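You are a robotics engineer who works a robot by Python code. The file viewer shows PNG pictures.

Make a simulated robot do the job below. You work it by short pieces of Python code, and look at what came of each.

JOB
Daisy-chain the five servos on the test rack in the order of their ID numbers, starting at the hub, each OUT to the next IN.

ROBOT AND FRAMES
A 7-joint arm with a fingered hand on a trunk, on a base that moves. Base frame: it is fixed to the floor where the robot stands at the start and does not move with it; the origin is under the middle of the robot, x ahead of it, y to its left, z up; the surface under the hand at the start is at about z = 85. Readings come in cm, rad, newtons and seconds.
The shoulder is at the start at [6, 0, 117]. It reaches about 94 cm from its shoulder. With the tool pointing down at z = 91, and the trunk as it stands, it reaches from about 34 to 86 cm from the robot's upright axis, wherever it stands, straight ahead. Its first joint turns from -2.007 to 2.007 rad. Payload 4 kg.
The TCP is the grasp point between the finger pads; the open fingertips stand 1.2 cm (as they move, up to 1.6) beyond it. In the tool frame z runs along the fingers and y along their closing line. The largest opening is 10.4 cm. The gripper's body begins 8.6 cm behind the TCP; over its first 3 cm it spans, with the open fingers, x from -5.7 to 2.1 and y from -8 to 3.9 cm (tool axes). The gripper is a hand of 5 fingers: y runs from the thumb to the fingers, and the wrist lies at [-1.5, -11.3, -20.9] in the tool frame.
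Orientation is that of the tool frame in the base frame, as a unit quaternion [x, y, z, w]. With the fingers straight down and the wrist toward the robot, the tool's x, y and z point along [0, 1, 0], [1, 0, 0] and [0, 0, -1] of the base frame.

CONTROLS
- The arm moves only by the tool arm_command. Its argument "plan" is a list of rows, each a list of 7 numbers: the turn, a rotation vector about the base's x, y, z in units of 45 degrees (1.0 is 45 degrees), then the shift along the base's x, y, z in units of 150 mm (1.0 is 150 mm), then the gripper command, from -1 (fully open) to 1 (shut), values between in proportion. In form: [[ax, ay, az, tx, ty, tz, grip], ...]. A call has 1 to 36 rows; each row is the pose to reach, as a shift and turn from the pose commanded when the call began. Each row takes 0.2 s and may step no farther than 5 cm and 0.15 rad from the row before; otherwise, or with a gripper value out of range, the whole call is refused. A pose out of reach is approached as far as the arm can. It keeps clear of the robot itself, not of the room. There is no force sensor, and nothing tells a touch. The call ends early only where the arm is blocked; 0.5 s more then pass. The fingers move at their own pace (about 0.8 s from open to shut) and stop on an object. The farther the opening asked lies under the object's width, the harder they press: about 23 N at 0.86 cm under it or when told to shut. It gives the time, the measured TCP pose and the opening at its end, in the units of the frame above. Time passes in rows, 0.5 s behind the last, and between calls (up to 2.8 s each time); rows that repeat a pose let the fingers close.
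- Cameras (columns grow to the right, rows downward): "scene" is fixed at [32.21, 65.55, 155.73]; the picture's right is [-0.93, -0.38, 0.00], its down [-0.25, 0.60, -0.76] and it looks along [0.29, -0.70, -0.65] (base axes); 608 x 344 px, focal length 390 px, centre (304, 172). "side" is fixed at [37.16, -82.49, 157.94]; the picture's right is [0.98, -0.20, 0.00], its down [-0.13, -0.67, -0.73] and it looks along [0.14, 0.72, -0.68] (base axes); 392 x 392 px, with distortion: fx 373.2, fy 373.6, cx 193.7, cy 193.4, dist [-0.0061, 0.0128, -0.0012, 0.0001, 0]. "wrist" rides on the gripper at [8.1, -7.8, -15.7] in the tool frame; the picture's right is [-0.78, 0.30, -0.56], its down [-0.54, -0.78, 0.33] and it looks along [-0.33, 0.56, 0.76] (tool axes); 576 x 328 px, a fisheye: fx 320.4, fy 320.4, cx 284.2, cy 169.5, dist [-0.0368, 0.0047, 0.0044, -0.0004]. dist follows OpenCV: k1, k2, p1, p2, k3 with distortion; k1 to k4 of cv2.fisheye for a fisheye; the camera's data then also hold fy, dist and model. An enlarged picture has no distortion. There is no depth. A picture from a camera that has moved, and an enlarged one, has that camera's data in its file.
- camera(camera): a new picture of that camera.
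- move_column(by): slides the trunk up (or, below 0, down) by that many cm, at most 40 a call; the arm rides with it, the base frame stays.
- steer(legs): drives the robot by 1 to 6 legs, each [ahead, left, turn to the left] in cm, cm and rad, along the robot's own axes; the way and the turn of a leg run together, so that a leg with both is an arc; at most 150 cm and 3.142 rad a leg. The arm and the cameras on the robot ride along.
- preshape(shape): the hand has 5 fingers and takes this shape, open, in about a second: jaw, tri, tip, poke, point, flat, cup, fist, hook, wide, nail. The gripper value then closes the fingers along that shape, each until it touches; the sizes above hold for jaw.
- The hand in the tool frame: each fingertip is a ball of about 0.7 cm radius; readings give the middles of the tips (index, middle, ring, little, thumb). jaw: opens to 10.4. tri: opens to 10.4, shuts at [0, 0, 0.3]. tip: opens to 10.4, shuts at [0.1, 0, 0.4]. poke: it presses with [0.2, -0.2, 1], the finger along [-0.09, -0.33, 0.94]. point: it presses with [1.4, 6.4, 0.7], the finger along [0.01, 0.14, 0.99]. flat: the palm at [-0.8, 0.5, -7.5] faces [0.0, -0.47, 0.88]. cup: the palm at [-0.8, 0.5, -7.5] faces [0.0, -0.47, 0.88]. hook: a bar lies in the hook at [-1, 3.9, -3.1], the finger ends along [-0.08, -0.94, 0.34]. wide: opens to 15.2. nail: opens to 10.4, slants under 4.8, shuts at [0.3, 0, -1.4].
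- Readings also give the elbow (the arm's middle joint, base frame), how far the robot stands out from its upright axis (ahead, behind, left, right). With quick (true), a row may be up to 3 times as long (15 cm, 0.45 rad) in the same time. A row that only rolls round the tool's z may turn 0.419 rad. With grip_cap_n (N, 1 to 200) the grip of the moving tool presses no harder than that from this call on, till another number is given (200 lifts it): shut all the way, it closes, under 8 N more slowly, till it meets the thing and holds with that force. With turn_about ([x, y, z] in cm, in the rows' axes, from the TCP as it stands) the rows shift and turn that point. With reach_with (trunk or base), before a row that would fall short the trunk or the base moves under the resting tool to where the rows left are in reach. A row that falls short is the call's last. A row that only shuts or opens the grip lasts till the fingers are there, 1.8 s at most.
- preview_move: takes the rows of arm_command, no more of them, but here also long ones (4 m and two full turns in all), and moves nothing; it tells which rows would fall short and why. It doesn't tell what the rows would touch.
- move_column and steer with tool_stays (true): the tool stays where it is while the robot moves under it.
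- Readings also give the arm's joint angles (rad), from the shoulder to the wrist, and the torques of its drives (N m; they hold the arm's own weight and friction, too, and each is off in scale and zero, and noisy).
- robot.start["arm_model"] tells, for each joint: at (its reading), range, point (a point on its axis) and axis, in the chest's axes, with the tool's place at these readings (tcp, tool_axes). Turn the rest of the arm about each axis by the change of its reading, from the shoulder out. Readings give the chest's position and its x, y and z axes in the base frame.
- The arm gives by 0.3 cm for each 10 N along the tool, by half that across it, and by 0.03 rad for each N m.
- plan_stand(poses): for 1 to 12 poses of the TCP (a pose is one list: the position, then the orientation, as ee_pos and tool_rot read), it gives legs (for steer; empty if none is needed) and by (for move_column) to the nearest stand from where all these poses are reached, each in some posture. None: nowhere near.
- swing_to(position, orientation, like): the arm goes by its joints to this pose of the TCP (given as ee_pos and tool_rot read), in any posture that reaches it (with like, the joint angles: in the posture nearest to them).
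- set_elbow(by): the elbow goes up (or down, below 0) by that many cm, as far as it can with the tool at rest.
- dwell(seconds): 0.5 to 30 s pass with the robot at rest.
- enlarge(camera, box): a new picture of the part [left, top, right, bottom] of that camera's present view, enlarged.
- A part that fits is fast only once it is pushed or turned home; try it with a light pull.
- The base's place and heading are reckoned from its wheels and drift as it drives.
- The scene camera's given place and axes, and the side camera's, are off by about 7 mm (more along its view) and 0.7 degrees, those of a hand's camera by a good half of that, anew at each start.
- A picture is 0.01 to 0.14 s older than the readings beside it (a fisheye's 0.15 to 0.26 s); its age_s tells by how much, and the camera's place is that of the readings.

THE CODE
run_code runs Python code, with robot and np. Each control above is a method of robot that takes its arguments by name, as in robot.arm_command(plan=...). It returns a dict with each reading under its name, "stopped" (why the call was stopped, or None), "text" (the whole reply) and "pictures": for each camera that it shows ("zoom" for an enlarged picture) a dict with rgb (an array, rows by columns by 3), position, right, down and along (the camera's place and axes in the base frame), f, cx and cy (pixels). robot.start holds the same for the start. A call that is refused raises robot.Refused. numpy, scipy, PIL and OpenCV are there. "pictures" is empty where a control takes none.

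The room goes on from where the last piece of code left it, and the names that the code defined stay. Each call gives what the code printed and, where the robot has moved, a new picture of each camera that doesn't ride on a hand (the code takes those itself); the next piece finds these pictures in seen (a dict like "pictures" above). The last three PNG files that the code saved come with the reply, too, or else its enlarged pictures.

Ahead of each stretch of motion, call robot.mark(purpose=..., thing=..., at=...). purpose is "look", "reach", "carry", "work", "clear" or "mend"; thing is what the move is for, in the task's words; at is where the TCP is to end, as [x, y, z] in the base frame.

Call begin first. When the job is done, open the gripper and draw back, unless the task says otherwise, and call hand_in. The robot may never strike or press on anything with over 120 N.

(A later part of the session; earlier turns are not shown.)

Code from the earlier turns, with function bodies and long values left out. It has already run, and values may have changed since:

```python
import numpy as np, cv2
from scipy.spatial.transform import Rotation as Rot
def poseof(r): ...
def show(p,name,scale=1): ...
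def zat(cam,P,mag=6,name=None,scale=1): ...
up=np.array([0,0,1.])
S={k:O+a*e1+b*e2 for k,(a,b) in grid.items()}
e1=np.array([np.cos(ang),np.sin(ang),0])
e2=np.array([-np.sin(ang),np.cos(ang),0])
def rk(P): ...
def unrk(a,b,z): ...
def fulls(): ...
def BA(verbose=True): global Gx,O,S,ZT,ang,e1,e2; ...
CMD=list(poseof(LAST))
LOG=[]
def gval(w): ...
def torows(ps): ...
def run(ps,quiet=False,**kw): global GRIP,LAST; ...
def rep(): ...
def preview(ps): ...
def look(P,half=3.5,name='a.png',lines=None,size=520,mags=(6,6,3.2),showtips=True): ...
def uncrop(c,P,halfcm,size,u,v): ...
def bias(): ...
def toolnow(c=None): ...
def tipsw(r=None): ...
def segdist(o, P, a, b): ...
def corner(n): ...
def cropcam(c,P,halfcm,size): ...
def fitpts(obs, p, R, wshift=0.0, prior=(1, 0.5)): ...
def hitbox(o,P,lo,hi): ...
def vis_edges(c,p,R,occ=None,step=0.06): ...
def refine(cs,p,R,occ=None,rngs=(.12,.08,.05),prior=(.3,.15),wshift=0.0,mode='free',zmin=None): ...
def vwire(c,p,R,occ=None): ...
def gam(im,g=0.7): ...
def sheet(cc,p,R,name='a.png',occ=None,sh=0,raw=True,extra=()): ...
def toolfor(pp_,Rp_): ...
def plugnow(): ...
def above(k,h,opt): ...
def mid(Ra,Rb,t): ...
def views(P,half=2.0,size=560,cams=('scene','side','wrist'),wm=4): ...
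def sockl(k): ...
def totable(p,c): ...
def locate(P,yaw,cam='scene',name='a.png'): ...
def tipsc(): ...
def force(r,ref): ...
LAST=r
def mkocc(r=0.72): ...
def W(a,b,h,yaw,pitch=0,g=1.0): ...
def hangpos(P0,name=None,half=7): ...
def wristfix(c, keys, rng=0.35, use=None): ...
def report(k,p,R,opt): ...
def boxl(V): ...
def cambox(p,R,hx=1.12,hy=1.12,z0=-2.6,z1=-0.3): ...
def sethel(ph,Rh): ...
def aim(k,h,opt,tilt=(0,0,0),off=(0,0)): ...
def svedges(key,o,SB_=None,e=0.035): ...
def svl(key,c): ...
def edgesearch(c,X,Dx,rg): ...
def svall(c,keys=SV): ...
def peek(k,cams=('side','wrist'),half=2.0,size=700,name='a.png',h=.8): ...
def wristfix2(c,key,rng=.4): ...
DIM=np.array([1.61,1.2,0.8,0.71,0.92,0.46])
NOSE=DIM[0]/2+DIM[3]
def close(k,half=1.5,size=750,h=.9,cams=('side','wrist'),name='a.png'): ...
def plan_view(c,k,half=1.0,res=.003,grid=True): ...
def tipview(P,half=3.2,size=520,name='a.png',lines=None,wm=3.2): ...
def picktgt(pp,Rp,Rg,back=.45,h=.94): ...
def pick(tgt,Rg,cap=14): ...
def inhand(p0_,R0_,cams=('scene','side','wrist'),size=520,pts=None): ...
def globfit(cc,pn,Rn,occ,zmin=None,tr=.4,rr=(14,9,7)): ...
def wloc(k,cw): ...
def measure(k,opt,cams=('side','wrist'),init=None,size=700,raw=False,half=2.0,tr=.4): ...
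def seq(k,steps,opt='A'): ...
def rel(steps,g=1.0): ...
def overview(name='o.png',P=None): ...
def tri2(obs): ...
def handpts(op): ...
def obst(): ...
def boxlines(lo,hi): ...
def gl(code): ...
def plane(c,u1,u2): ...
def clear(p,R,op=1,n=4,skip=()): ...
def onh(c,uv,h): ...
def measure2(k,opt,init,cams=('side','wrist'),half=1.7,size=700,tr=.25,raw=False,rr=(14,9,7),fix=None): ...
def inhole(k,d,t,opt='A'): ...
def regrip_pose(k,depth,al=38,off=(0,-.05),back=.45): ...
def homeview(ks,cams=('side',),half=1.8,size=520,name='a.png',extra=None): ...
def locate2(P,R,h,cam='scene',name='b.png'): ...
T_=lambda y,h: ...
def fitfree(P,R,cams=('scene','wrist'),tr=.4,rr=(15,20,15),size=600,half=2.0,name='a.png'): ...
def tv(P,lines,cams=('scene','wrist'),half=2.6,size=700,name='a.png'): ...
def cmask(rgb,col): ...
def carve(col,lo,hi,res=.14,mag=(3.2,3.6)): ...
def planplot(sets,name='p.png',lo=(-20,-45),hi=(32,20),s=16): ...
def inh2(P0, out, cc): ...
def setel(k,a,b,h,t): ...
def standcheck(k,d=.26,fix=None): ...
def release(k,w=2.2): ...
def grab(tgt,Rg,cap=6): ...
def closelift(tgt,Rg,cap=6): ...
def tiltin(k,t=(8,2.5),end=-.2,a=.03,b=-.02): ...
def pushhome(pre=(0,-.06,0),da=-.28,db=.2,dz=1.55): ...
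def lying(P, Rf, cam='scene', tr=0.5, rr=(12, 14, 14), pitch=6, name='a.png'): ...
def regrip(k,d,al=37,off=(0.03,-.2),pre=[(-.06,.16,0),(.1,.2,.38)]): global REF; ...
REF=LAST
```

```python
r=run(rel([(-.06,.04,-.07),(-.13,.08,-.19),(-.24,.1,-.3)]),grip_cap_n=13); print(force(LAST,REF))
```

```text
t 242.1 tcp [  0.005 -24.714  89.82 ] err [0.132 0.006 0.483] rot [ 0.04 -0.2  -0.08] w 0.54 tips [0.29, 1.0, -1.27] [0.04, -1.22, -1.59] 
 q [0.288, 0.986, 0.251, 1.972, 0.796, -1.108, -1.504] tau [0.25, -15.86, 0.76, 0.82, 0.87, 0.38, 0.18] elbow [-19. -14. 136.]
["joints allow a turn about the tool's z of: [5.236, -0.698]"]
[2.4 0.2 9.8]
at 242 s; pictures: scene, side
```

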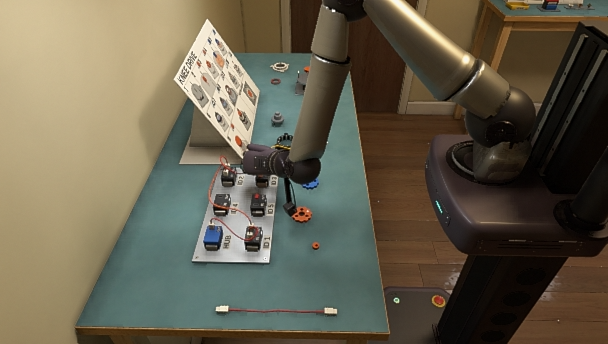

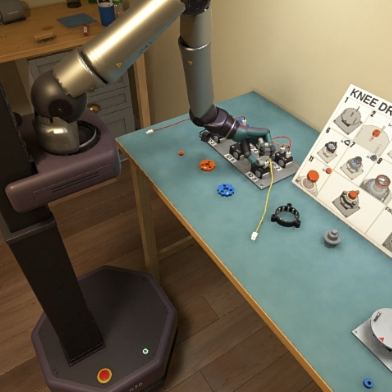

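```python
ph,Rh,cc=measure2('3out','A',inhole('3out',.22,(6,4)),raw=True,half=1.4)
print(force(LAST,REF))
```

```text
wrist shift [-0.201 -0.1   -0.034] far [-0.04  0.04 -0.31] score 0.78
nose tip a,b,h [-0.071  0.048 -0.154] rot about a,b,z [ 7.6  3.3 -2.1]
nose tip a,b,h [-0.044  0.032 -0.133] rot about a,b,z [ 7.6  2.1 -2.5]
[2.4 0.2 9.8]
at 243 s; pictures: a.png
```

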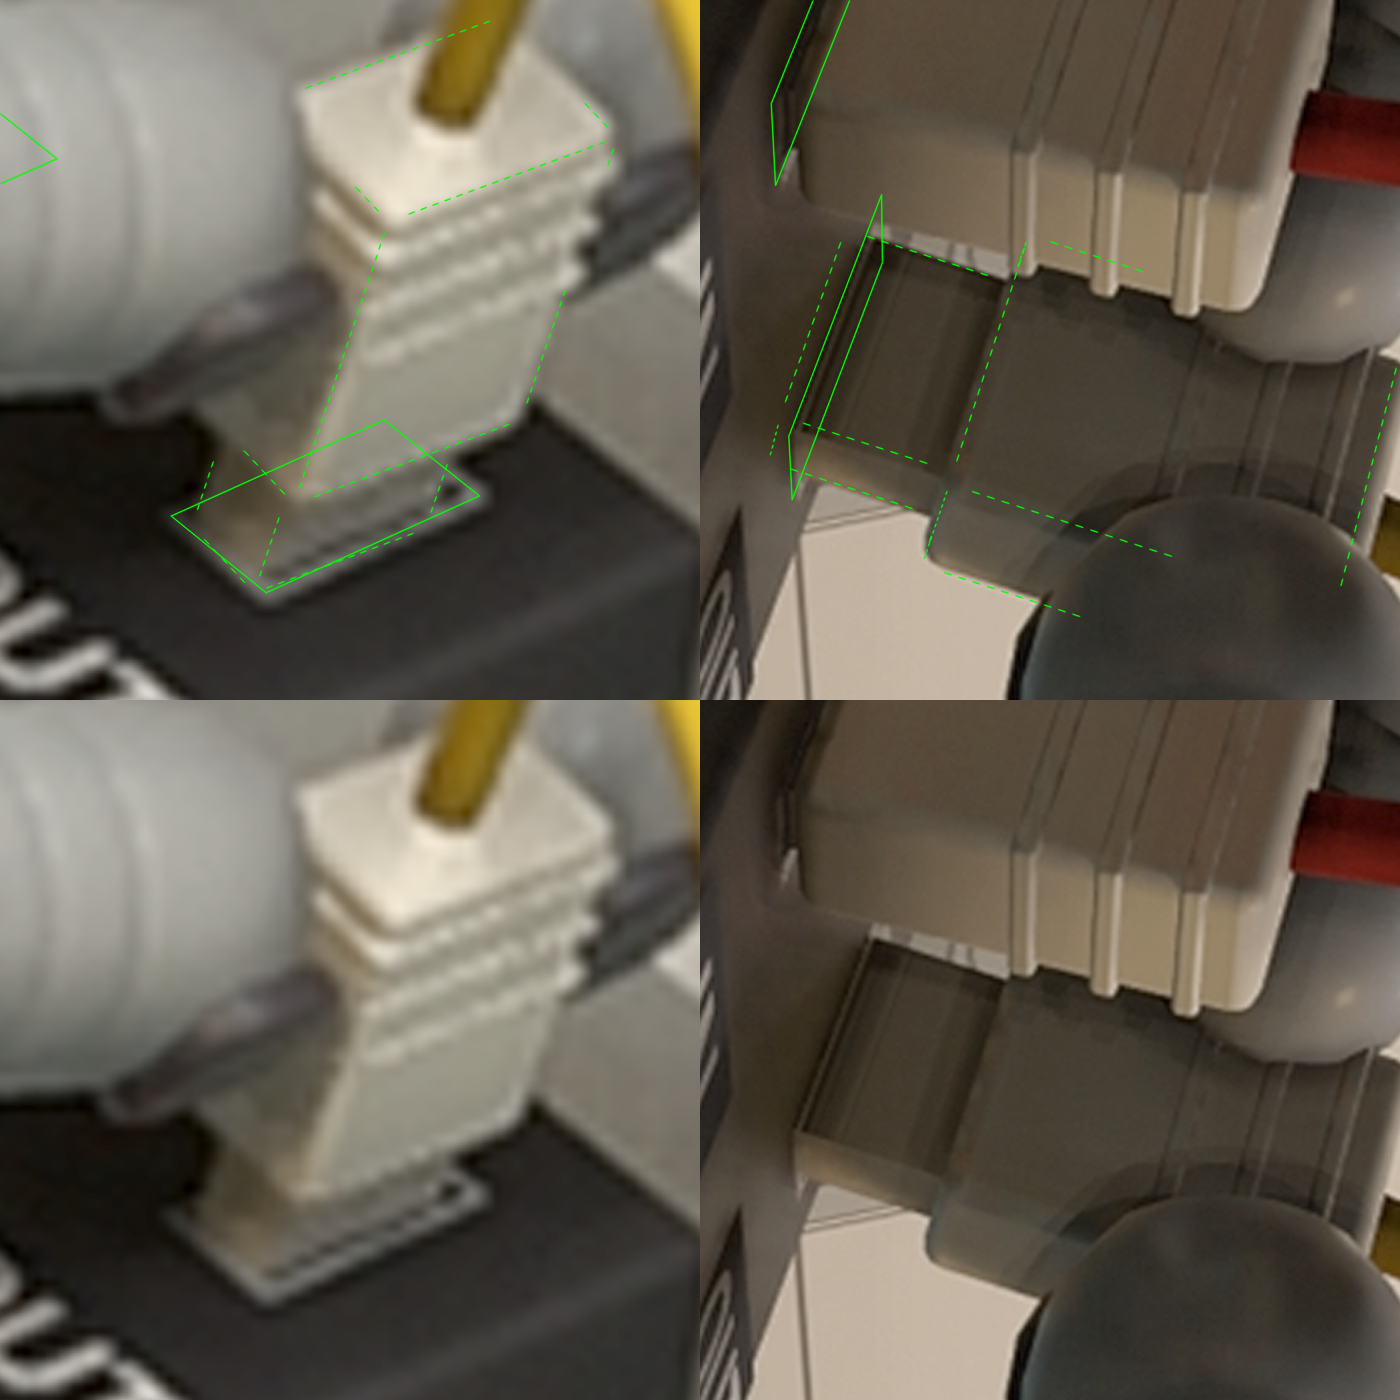

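```python
r=run(rel([(.08,-.08,.06),(.17,-.17,.04),(.2,-.22,-.02),(.1,-.21,-.06)]),grip_cap_n=13); print(force(LAST,REF))
```

```text
t 243.5 tcp [  0.093 -24.791  89.68 ] err [0.12  0.139 0.403] rot [ 0.05 -0.08 -0.02] w 0.58 tips [0.29, 1.0, -1.27] [0.04, -1.22, -1.59] 
 q [0.29, 0.99, 0.25, 1.967, 0.794, -1.103, -1.506] tau [0.26, -15.68, 0.4, 0.08, 0.67, 0.19, 0.15] elbow [-19. -14. 136.]
["joints allow a turn about the tool's z of: [5.236, -0.698]"]
[ 0.4  1.5 11.1]
at 244 s; pictures: scene, side
```

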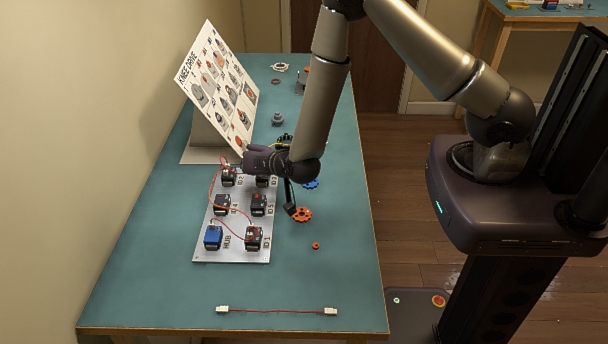

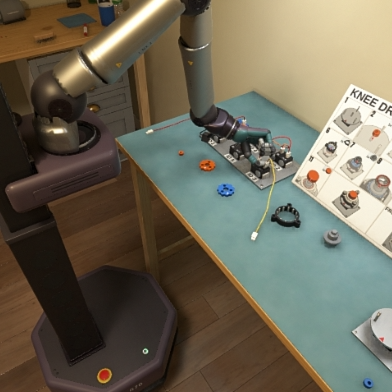

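```python
ph,Rh,cc=measure2('3out','A',inhole('3out',.22,(7,4)),raw=True,half=1.4)
print(force(LAST,REF))
```

```text
wrist shift [-0.236 -0.088 -0.205] far [-0.06 -0.03 -0.16] score 0.81
nose tip a,b,h [-0.065  0.017 -0.098] rot about a,b,z [11.9  4.1 -0.6]
nose tip a,b,h [-0.045 -0.006 -0.089] rot about a,b,z [11.3  4.  -2.1]
[ 0.4  1.5 11.1]
at 244 s; pictures: a.png
```

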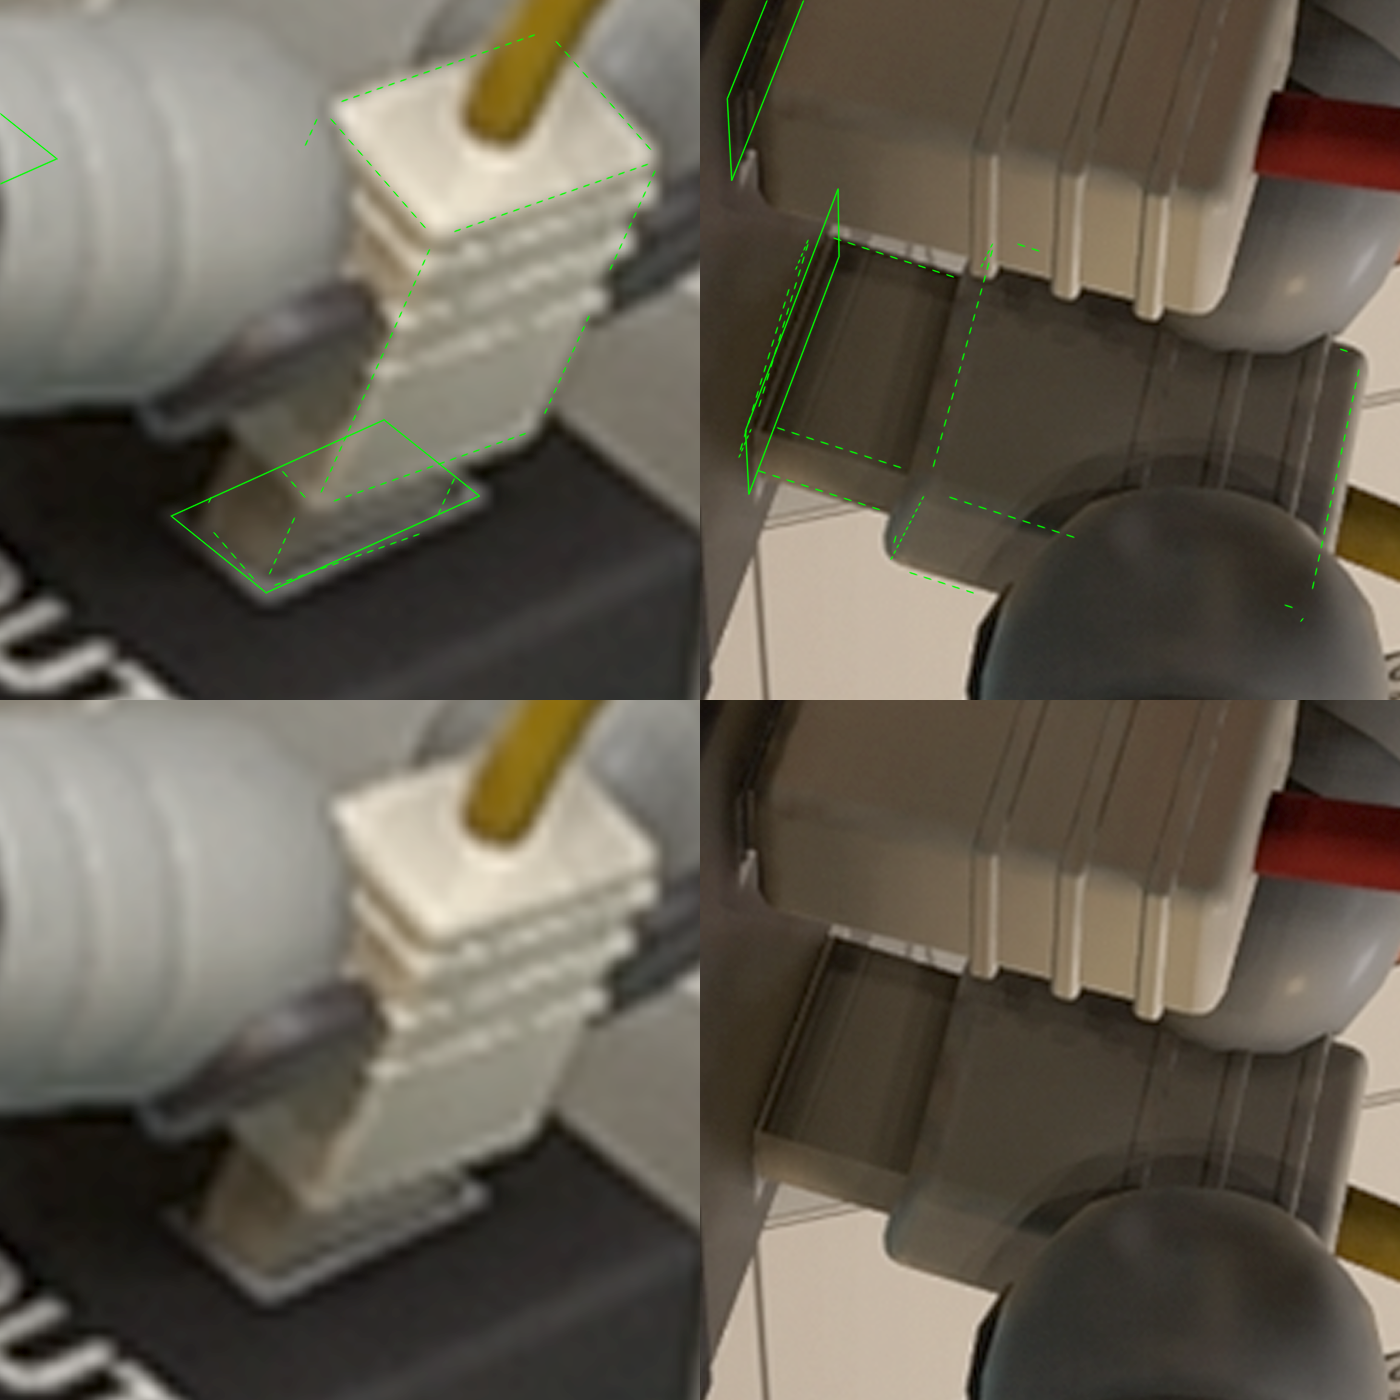

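```python
print([k for k in LAST.keys()])
def tt(r): 
    import re
    for k in r:
        if 'time' in k: return r[k]
last=None
for i,r in enumerate(LOG):
    p,R=poseof(r)
    k=min(S,key=lambda k:np.linalg.norm(p-S[k]))
    d=p-S[k]
    if np.linalg.norm(d)<3.5 and k in ('1out','2in','2out','3in','3out','1in'):
        if last is None or last[0]!=k: last=(k,r); print('---',k)
        al=np.degrees(np.arcsin(-R[2,2]))
        print(i,round(tt(r),1),np.array([d@e1,d@e2,d[2]]).round(2),'elev',round(al,1),'w',[r[x] for x in r if 'open' in x or 'width' in x],force(r,last[1]))
    else: last=None
print(clear(*CMD,0,4))
```

```text
['stopped', 'text', 'clock', 'ee_pos', 'tool_rot', 'gripper_width', 'shape', 'fingertips', 'joint angles', 'joint torques', 'elbow', "joints allow a turn about the tool's z of", 'trunk travel left (down, up)', 'robot x, y, heading', 'stands out', 'chest position', 'chest axes', 'pictures']
--- 1in
Traceback (most recent call last):
  File "code251", line 14, in <module>
    print(i,round(tt(r),1),np.array([d@e1,d@e2,d[2]]).round(2),'elev',round(al,1),'w',[r[x] for x in r if 'open' in x or 'width' in x],force(r,last[1]))
            ~~~~~^^^^^^^^^
TypeError: type NoneType doesn't define __round__ method
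at 244 s; pictures: none, as the robot has not moved
```

```python
last=None
for i,r in enumerate(LOG):
    p,R=poseof(r)
    k=min(S,key=lambda k:np.linalg.norm(p-S[k]))
    d=p-S[k]
    if np.linalg.norm(d)<3.5 and k in ('1out','2in','2out','3in','3out','1in'):
        if last is None or last[0]!=k: last=(k,r); print('---',k)
        al=np.degrees(np.arcsin(-R[2,2])); ft=np.array(r['fingertips'])
        if ft.max()>30: ftw=ft
        else: ftw=p+ft@R.T
        m=[(np.array([(x-S[k])@e1,(x-S[k])@e2,(x-S[k])[2]]).round(2)).tolist() for x in ftw[[0,4]]]
        print(i,round(r['clock'],1),np.array([d@e1,d@e2,d[2]]).round(2),'elev',round(al,1),'w',r['gripper_width'],force(r,last[1]),m)
    else: last=None
print(clear(*CMD,0,4))
```

```text
--- 1in
13 44.4 [ 0.31 -0.7   2.76] elev 29.2 w 0.54 [0. 0. 0.] [[1.09, 0.72, 3.12], [-1.09, 0.66, 3.07]]
14 45.8 [ 0.22 -0.69  2.13] elev 24.1 w 0.49 [ 1.5 -0.6 -2.2] [[1.24, 0.65, 2.28], [-1.05, 0.81, 2.38]]
15 46.8 [ 0.27 -0.64  1.34] elev 24.3 w 0.49 [0.2 0.4 4.5] [[1.3, 0.7, 1.5], [-0.96, 0.91, 1.65]]
16 48.2 [ 0.21 -0.72  0.76] elev 24.1 w 0.54 [ 0.7 -0.2  1.4] [[1.17, 0.49, 1.08], [-1.21, 0.91, 0.9]]
17 50.0 [ 0.41 -0.59  0.84] elev 20.0 w 0.47 [ 3.  -0.8 -1.5] [[1.2, 0.75, 0.79], [-0.82, 0.96, 1.18]]
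18 50.9 [ 0.13 -0.7   1.08] elev 20.0 w 0.3 [ 2.3 -1.  -2.9] [[0.96, 0.64, 1.21], [-1.21, 0.72, 1.2]]
19 52.4 [ 0.37 -0.43  0.58] elev 19.7 w 0.29 [1.3 0.2 4.3] [[1.2, 0.92, 0.63], [-0.9, 0.97, 0.9]]
20 53.0 [ 0.4  -0.52  0.47] elev 19.7 w 0.26 [ 3.1 -0.1  8.7] [[1.23, 0.83, 0.52], [-0.87, 0.89, 0.79]]
21 54.3 [ 0.39 -0.49  0.46] elev 19.8 w 0.15 [2.2 0.9 6.1] [[1.27, 0.72, 0.6], [-0.91, 0.84, 0.79]]
22 55.9 [ 0.43 -0.52  0.56] elev 19.9 w 1.79 [ 1.7 -1.1 -2.9] [[2.02, 0.79, 0.77], [-1.27, 0.9, 0.83]]
23 57.2 [ 0.02 -1.21  0.85] elev 34.9 w 2.07 [ 0.9 -1.  -1.1] [[1.83, 0.06, 1.38], [-1.79, 0.08, 1.52]]
24 59.4 [ 0.18 -1.25  0.63] elev 34.9 w 0.71 [ 3.1 -2.1 12. ] [[1.19, 0.03, 1.12], [-0.93, 0.11, 1.43]]
25 60.5 [ 0.02 -1.21  0.34] elev 34.9 w 0.71 [ 6.3 -2.4 18.2] [[1.11, 0.03, 0.86], [-1.03, 0.21, 1.2]]
--- 1out
26 61.1 [0.06 1.24 0.14] elev 34.9 w 0.72 [0. 0. 0.] [[1.16, 2.48, 0.66], [-0.99, 2.66, 1.0]]
27 62.0 [0.1  1.3  0.46] elev 35.0 w 0.62 [  1.8  -0.8 -28.7] [[1.13, 2.53, 0.89], [-1.08, 2.79, 1.17]]
--- 2in
55 125.7 [ 0.35 -0.84  2.12] elev 38.7 w 0.01 [0. 0. 0.] [[0.48, 0.69, 2.67], [-0.52, 0.52, 3.01]]
--- 2in
60 150.5 [ 0.23 -1.17  1.87] elev 38.5 w 0.68 [0. 0. 0.] [[1.24, 0.08, 2.44], [-1.11, 0.21, 2.51]]
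--- 2out
61 151.8 [0.29 1.09 1.26] elev 32.6 w 0.68 [0. 0. 0.] [[1.24, 2.42, 1.7], [-1.1, 2.48, 1.75]]
--- 2in
62 152.8 [ 0.28 -1.2   1.07] elev 32.4 w 0.68 [0. 0. 0.] [[1.03, 0.05, 1.59], [-1.07, 0.17, 1.64]]
63 153.9 [ 0.3  -1.3   0.82] elev 32.4 w 0.56 [-0.  -0.1  4.3] [[1.18, 0.06, 1.22], [-0.92, 0.11, 1.39]]
--- 2out
64 156.4 [0.04 1.19 1.02] elev 38.0 w 2.07 [0. 0. 0.] [[1.88, 2.39, 1.57], [-1.77, 2.46, 1.7]]
65 158.9 [0.13 1.28 0.21] elev 38.1 w 0.69 [-3.  -1.5 21.1] [[1.1, 2.53, 0.75], [-0.97, 2.63, 1.19]]
--- 2in
66 160.0 [-0.01 -1.24  0.63] elev 38.3 w 0.59 [0. 0. 0.] [[0.96, 0.01, 1.16], [-1.17, 0.2, 1.39]]
67 161.0 [-0.05 -0.47  1.45] elev 38.1 w 2.71 [-4.2  1.8  6.7] [[2.01, 0.77, 2.13], [-2.29, 0.73, 2.13]]
--- 1out
73 175.2 [ 0.01 -1.16  2.14] elev 37.2 w 0.76 [0. 0. 0.] [[1.07, 0.02, 2.79], [-1.18, 0.24, 2.88]]
74 176.8 [ 0.3  -1.42  1.13] elev 40.8 w 0.8 [-0.1  0.7  4. ] [[1.28, -0.12, 1.69], [-1.09, -0.05, 2.03]]
75 178.1 [ 0.43 -1.45  1.15] elev 34.6 w 0.66 [0.5 1.6 1.9] [[1.35, -0.2, 1.68], [-0.93, -0.24, 1.8]]
76 178.9 [ 0.36 -1.39  1.  ] elev 34.5 w 0.65 [1.7 0.7 5.1] [[1.29, -0.14, 1.53], [-0.99, -0.0, 1.65]]
77 179.8 [ 0.29 -1.16  0.87] elev 34.5 w 0.58 [ 5.4  0.  12.3] [[1.09, 0.5, 0.82], [-0.98, 0.11, 1.76]]
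78 181.0 [ 0.03 -1.38  0.88] elev 34.6 w 0.62 [5.8 1.5 4.1] [[0.97, 0.06, 1.32], [-1.27, 0.06, 1.61]]
79 183.5 [ 0.06 -1.47  1.04] elev 36.0 w 2.14 [ 0.2  1.1 -1.9] [[1.86, -0.17, 1.65], [-1.78, -0.08, 1.76]]
80 185.6 [ 0.04 -1.54  0.17] elev 35.9 w 0.74 [ 3.1 -3.4 19.7] [[1.05, -0.18, 0.77], [-1.05, -0.18, 1.22]]
81 186.7 [ 0.06 -1.56  0.51] elev 35.9 w 0.57 [  3.8  -1.1 -11. ] [[0.92, -0.21, 0.98], [-1.03, -0.09, 1.19]]
82 187.6 [ 0.04 -0.99  1.63] elev 35.8 w 2.45 [ 0.5  0.7 -0.6] [[2.09, 0.29, 2.24], [-1.95, 0.33, 2.34]]
--- 2out
85 197.5 [ 0.27 -1.27  2.38] elev 33.9 w 0.66 [0. 0. 0.] [[1.22, 0.11, 2.74], [-1.0, 0.11, 3.07]]
86 199.0 [ 0.35 -1.17  1.24] elev 36.7 w 0.54 [-3.   1.   6.4] [[1.22, 0.13, 1.72], [-1.0, 0.16, 1.87]]
87 200.7 [ 0.27 -0.94  1.09] elev 36.7 w 0.54 [-2.7  1.6 11.5] [[1.14, 0.36, 1.57], [-1.02, 0.41, 1.85]]
88 201.5 [ 0.3  -1.02  0.91] elev 36.7 w 0.5 [-2.3  1.6 13. ] [[1.12, 0.21, 1.44], [-1.07, 0.12, 1.74]]
89 203.8 [ 0.14 -1.38  0.95] elev 37.1 w 2.27 [0.6 0.4 0.5] [[1.96, -0.14, 1.58], [-1.71, 0.04, 1.63]]
90 206.4 [-0.05 -1.5   0.23] elev 37.0 w 0.7 [-4.3  0.9 25. ] [[1.0, -0.27, 0.78], [-1.12, -0.1, 1.11]]
91 207.2 [ 0.04 -1.35  0.58] elev 37.2 w 0.61 [ 3.9 -2.5 -4.6] [[0.93, -0.05, 1.1], [-1.07, 0.09, 1.28]]
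92 208.2 [-0.1  -1.    1.58] elev 37.2 w 2.26 [-2.2  0.9  2.8] [[1.8, 0.09, 2.22], [-2.04, 0.25, 2.26]]
--- 3out
95 216.4 [0.32 0.98 2.46] elev 24.1 w 0.67 [0. 0. 0.] [[1.21, 2.44, 2.54], [-1.06, 2.45, 2.78]]
96 217.8 [0.5  1.19 1.46] elev 20.8 w 0.67 [ 0.5 -0.7  2.8] [[1.41, 2.64, 1.49], [-0.82, 2.57, 1.83]]
--- 3in
97 219.0 [ 0.35 -1.16  1.23] elev 20.8 w 0.63 [0. 0. 0.] [[1.25, 0.28, 1.27], [-0.97, 0.21, 1.6]]
98 220.1 [ 0.25 -1.07  1.11] elev 20.7 w 0.56 [3.3 0.7 1.9] [[1.06, 0.53, 1.04], [-0.99, 0.32, 1.42]]
--- 3out
99 222.3 [0.06 1.19 1.19] elev 34.9 w 2.09 [0. 0. 0.] [[1.88, 2.51, 1.81], [-1.73, 2.57, 1.84]]
100 224.5 [0.   1.21 0.31] elev 34.8 w 0.76 [-1.  -1.  23.8] [[1.09, 2.59, 0.7], [-1.06, 2.57, 1.29]]
101 225.5 [-0.08  1.23  0.61] elev 35.0 w 0.58 [ 3.9 -1.7 -8.4] [[0.86, 2.5, 1.0], [-1.19, 2.71, 1.33]]
--- 3in
102 226.4 [-0.1  -0.96  1.63] elev 34.9 w 2.53 [0. 0. 0.] [[1.9, 0.26, 2.27], [-2.12, 0.45, 2.32]]
--- 3out
106 238.6 [ 0.35 -1.27  2.12] elev 34.3 w 0.79 [0. 0. 0.] [[1.4, 0.16, 2.63], [-0.87, 0.14, 2.64]]
107 240.0 [ 0.11 -1.32  1.45] elev 33.7 w 0.77 [-0.9  0.1  3.8] [[1.05, 0.02, 1.91], [-1.15, 0.16, 2.1]]
108 241.0 [ 0.21 -1.15  1.29] elev 33.8 w 0.6 [-0.2  0.7  8.2] [[1.21, 0.1, 1.67], [-1.12, 0.33, 2.0]]
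109 242.1 [ 0.01 -1.11  1.18] elev 33.7 w 0.54 [2.4 0.2 9.8] [[1.0, 0.11, 1.64], [-1.22, 0.23, 2.02]]
110 243.5 [ 0.09 -1.19  1.04] elev 33.8 w 0.58 [ 0.4  1.5 11.1] [[1.09, 0.03, 1.5], [-1.13, 0.15, 1.88]]
[(0.34, 'ID3', 'index'), (0.9, 'ID3h', 'thumb'), (1.34, 'p3in', 'index'), (1.4, 'ID3f', 'index')]
at 244 s; pictures: none, as the robot has not moved
```

```python
fulls()
ims=[]
for cam,P,half in (('wrist',S['3out']+up*.5,.9),('side',S['3out']+up*.3,.9)):
    c=cropcam(zat(cam,P,6),P,half,700); ims.append(gam(c['rgb']))
row1=np.hstack(ims); ims=[]
for cam,P,half in (('side',S['4out'],1.2),('scene',S['4in'],1.2),('scene',unrk(3.6,15.2,ZT+.4),2),('scene',unrk(-17,15.2,ZT+.4),2)):
    c=cropcam(zat(cam,P,6),P,half,350); ims.append(gam(c['rgb']))
show(np.vstack([row1,np.hstack(ims)]),'a.png')
```

```text
at 244 s; pictures: a.png
```

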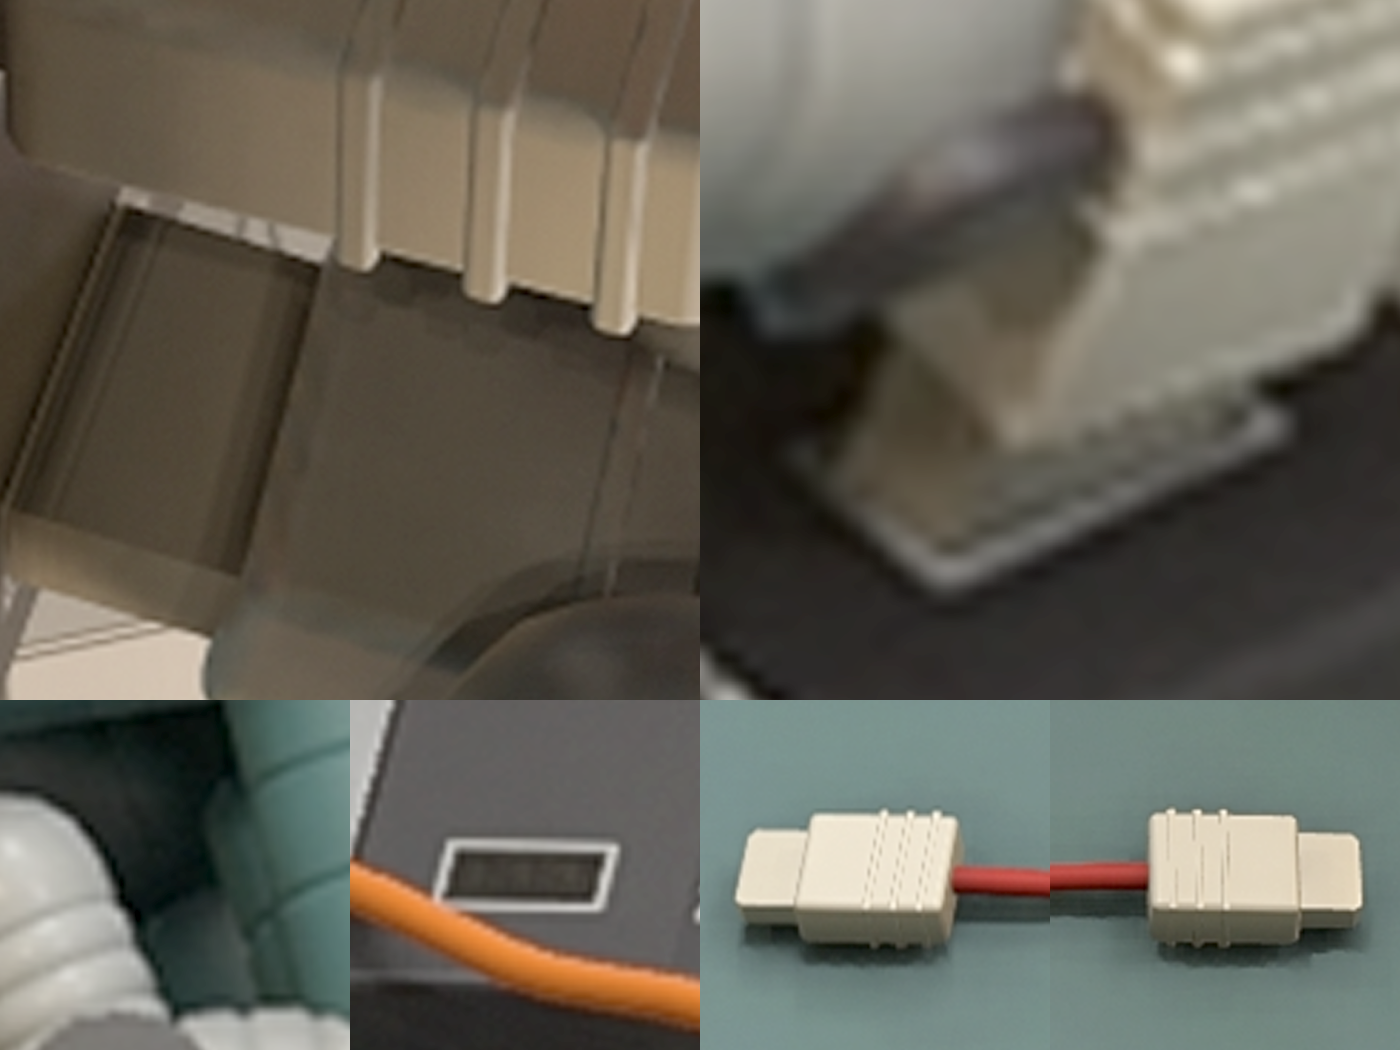

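```python
def about(P,steps,g=1.0):
    p0_,R0_=CMD[0].copy(),CMD[1].copy(); out=[]
    for (ra,rb,rz),(a,b,h) in steps:
        Q=Rot.from_rotvec(np.radians(ra*e1+rb*e2+rz*up)).as_matrix()
        out.append((P+Q@(p0_-P)+a*e1+b*e2+h*up,Q@R0_,g))
    return out
P=S['3out']-up*.1-(poseof(LAST)[0]-CMD[0])
ps=about(P,[((-2.5,-.7,.7),(0,.06,.12)),((-5,-1.4,1.4),(0,.12,.14)),((-6.5,-2,2),(0,.15,.06)),((-6.5,-2,2),(0,.15,-.08))])
err=poseof(LAST)[0]-CMD[0]
for p,R,g in ps: print(rk(p),clear(p+err,R,0,5))
print(clear(*poseof(LAST),0,5))
```

```text
[ -0.026 -24.818  89.449] [(0.86, 'ID3', 'index'), (1.11, 'p3in', 'index'), (1.39, 'ID3h', 'thumb'), (1.93, 'ID3f', 'index'), (2.92, 'ID2', 'index')]
[ -0.028 -24.704  89.519] [(0.88, 'ID3', 'index'), (0.97, 'p3in', 'index'), (1.36, 'ID3h', 'thumb'), (1.94, 'ID3f', 'index'), (2.94, 'ID2', 'index')]
[ -0.029 -24.64   89.468] [(0.81, 'ID3', 'index'), (0.88, 'p3in', 'index'), (1.25, 'ID3h', 'thumb'), (1.87, 'ID3f', 'index'), (2.92, 'ID2', 'index')]
[ -0.029 -24.64   89.328] [(0.67, 'ID3', 'index'), (0.88, 'p3in', 'index'), (1.11, 'ID3h', 'thumb'), (1.73, 'ID3f', 'index'), (2.83, 'ID2', 'index')]
[(0.74, 'ID3', 'index'), (1.26, 'p3in', 'index'), (1.3, 'ID3h', 'thumb'), (1.8, 'ID3f', 'index'), (2.82, 'ID2', 'index')]
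at 244 s; pictures: none, as the robot has not moved
```

```python
robot.mark(purpose='work',thing='yellow plug into ID3 OUT',at=[float(x) for x in ps[-1][0]])
r=run(ps,grip_cap_n=14); print(force(LAST,REF))
```

```text
t 244.6 tcp [  0.144 -24.661  89.95 ] err [ 0.173 -0.021  0.622] rot [ 0.07 -0.28  0.05] w 0.56 tips [0.29, 1.0, -1.17] [0.04, -1.22, -1.59] 
 q [0.243, 1.051, 0.223, 1.972, 0.747, -1.251, -1.484] tau [0.09, -14.6, 0.83, 0.69, 0.96, 0.66, 0.17] elbow [-18. -13. 134.]
["joints allow a turn about the tool's z of: [5.061, -0.873]"]
[ 1.9  0.6 12.2]
at 245 s; pictures: scene, side
```

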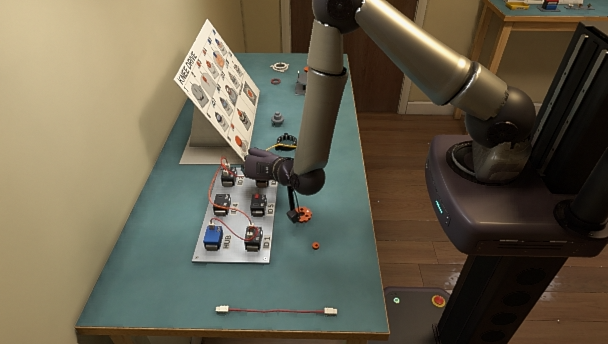

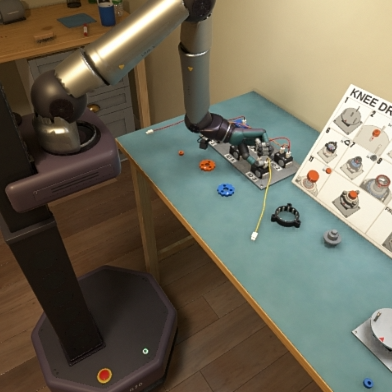

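```python
ph,Rh,cc=measure2('3out','A',inhole('3out',.22,(4,2)),raw=True,half=1.4)
print(force(LAST,REF))
```

```text
wrist shift [-0.092 -0.044 -0.227] far [-0.07 -0.09 -0.07] score 0.92
nose tip a,b,h [-0.041  0.012 -0.144] rot about a,b,z [3.1 1.8 0.9]
nose tip a,b,h [-0.034  0.012 -0.138] rot about a,b,z [ 3.1  1.8 -0.7]
[ 1.9  0.6 12.2]
at 245 s; pictures: a.png
```

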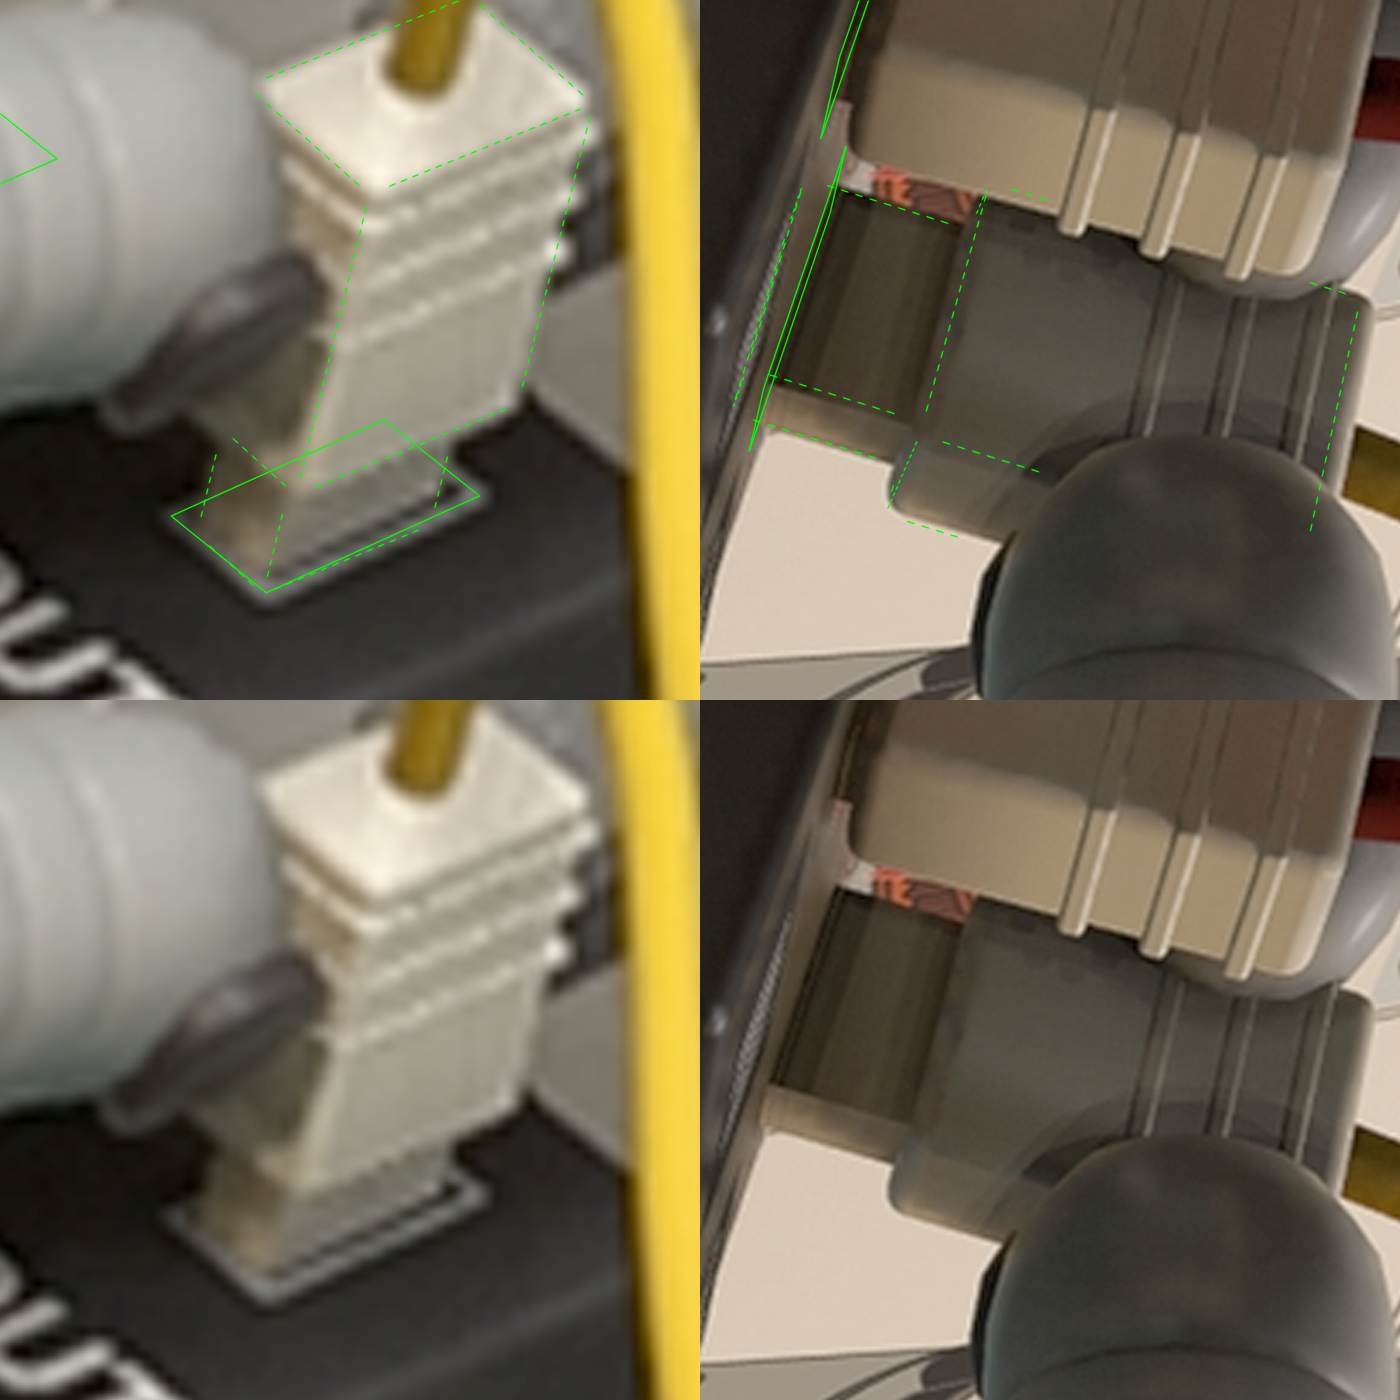

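```python
print('tips in plug frame',((tipsc()[[0,4]]-ph)@Rh).round(2).tolist())
print(clear(*poseof(LAST),0,12))
print(rk(cambox(*poseof(LAST))[0]) if False else np.array([rk(x) for x in cambox(*poseof(LAST))]).round(1))
fulls(); P=unrk(-10,-10,ZT+2)
show(np.hstack([gam(cropcam(zat(cam,P,6),P,6,700)['rgb']) for cam in ('side','scene')]),'a.png')
```

```text
tips in plug frame [[0.37, -0.91, 0.23], [0.1, 1.34, 0.39]]
[(0.89, 'ID3', 'index'), (1.05, 'p3in', 'index'), (1.31, 'ID3h', 'thumb'), (1.95, 'ID3f', 'index'), (2.95, 'ID2', 'index'), (3.06, 'ID2h', 'index'), (3.15, 'og', 'cam'), (3.25, 'table', 'cam'), (3.52, 'p2in', 'index'), (3.63, 'plate', 'cam'), (3.66, 'cap', 'palm1'), (3.89, 'ID5', 'palm1')]
[[ -9.3  -4.8  88.3]
 [ -8.   -6.6  88.2]
 [-11.1  -6.1  89. ]
 [ -9.7  -7.9  88.9]
 [ -8.8  -4.4  90.4]
 [ -7.4  -6.3  90.4]
 [-10.5  -5.7  91.1]
 [ -9.1  -7.6  91. ]]
at 245 s; pictures: a.png
```

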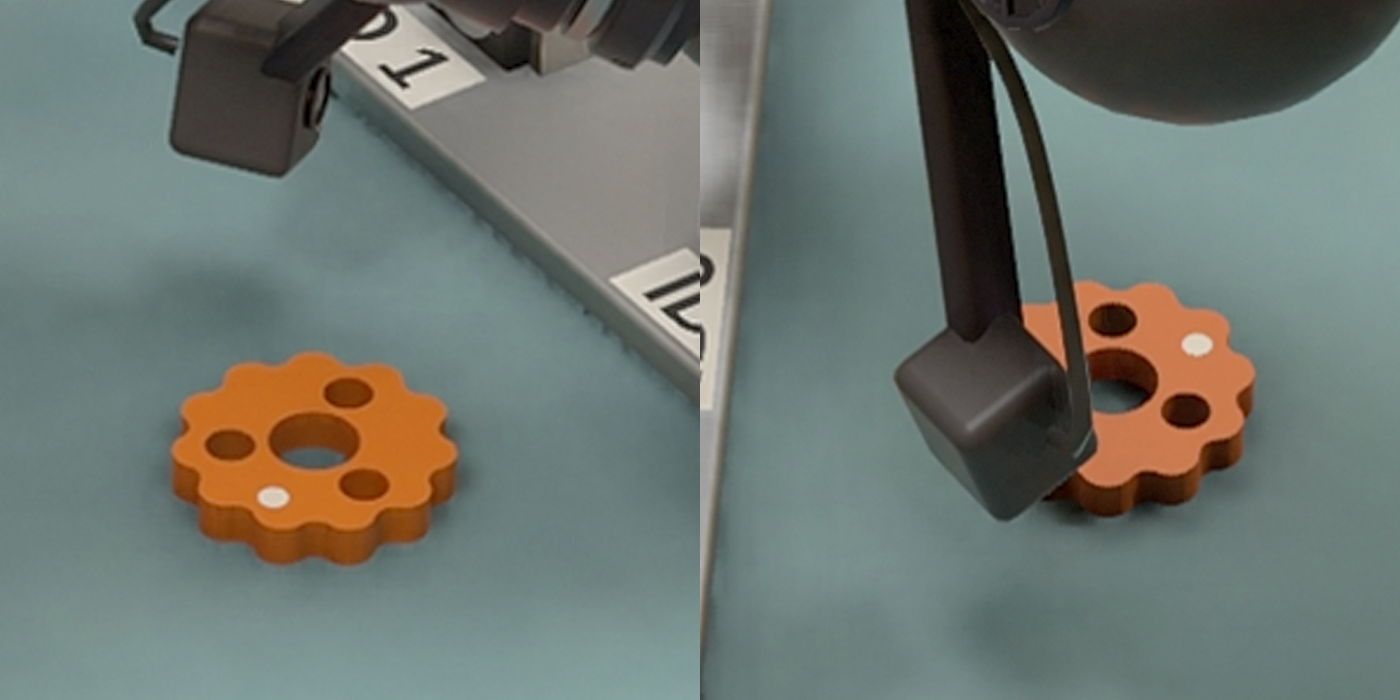

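```python
r=run(rel([(.03,0,-.08),(.06,-.02,-.2),(.04,-.02,-.3)]),grip_cap_n=19); print(force(LAST,REF))
```

```text
t 245.3 tcp [  0.177 -24.523  89.51 ] err [0.166 0.137 0.482] rot [-0.15 -0.25 -0.02] w 0.53 tips [0.42, 1.04, -1.25] [0.0, -1.1, -1.59] 
 q [0.239, 1.058, 0.223, 1.965, 0.747, -1.253, -1.484] tau [0.03, -14.97, 0.42, 0.43, 0.79, 0.49, 0.18] elbow [-18. -13. 134.]
["joints allow a turn about the tool's z of: [5.061, -0.873]"]
[ 1.6  1.1 11.6]
at 245 s; pictures: scene, side
```

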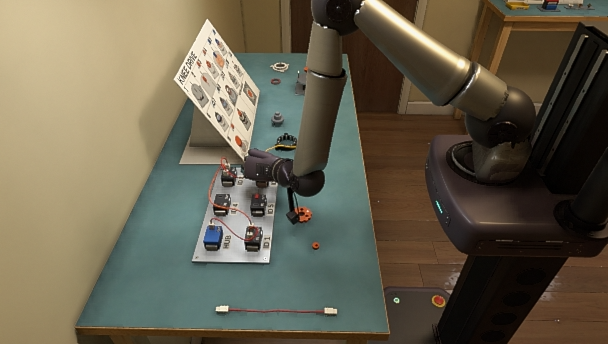

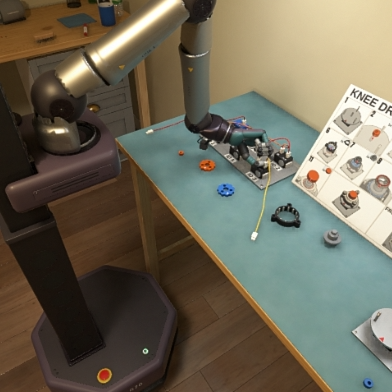

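```python
ph,Rh,cc=measure2('3out','A',inhole('3out',.22,(3,2)),raw=True,half=1.4)
print('tips in plug frame',((tipsc()[[0,4]]-ph)@Rh).round(2).tolist())
```

```text
wrist shift [-0.154 -0.08  -0.311] far [-0.08 -0.09 -0.19] score 0.95
nose tip a,b,h [ 0.019  0.002 -0.196] rot about a,b,z [ 2.9  0.6 -2. ]
nose tip a,b,h [ 0.025  0.005 -0.183] rot about a,b,z [ 3.2  0.2 -3. ]
tips in plug frame [[0.73, -0.94, 0.37], [0.28, 1.21, 0.31]]
at 245 s; pictures: a.png
```

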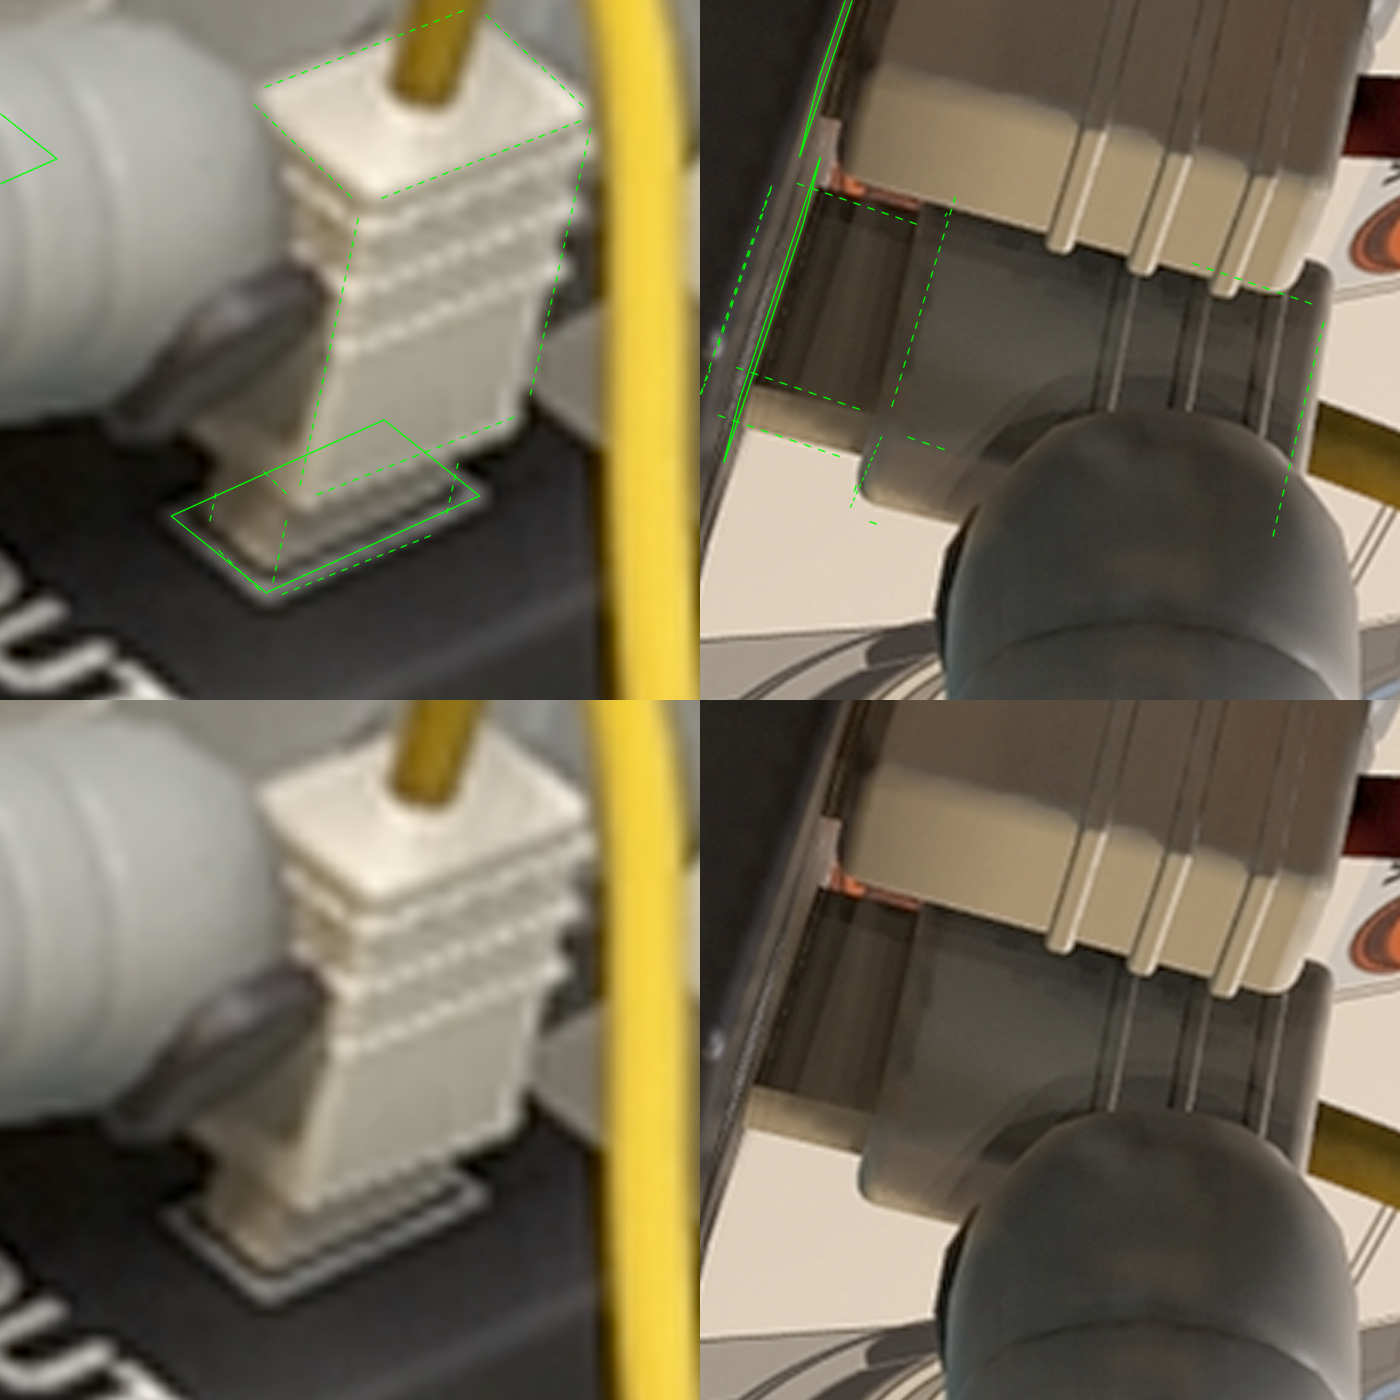

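```python
pt,Rt=regrip_pose('3out',.25,al=36,off=(.03,-.15),back=.4)
robot.mark(purpose='work',thing='yellow plug into ID3 OUT',at=[float(x) for x in pt])
regrip('3out',.25,al=36,off=(.03,-.15),pre=[(.05,.08,.15),(.14,.14,.48)])
```

```text
9.230688403689753 [(0.14, 'ID3', 'index'), (0.71, 'ID3h', 'thumb'), (1.2, 'ID3f', 'index')] [(0.92, 'ID3', 'thumb'), (1.28, 'ID3h', 'thumb'), (1.79, 'p3in', 'thumb')]
t 247.4 tcp [  0.096 -24.975  89.69 ] err [0.066 0.057 0.065] rot [ 0.08  0.07 -0.13] w 2.2 tips [0.35, 1.85, -1.38] [0.29, -1.8, -1.48] 
 q [0.316, 0.969, 0.262, 1.977, 0.791, -1.063, -1.501] tau [0.08, -21.94, 1.67, -1.85, -0.37, -0.62, 0.04] elbow [-20. -15. 137.]
["joints allow a turn about the tool's z of: [5.236, -0.698]"]
at 247 s; pictures: scene, side
```

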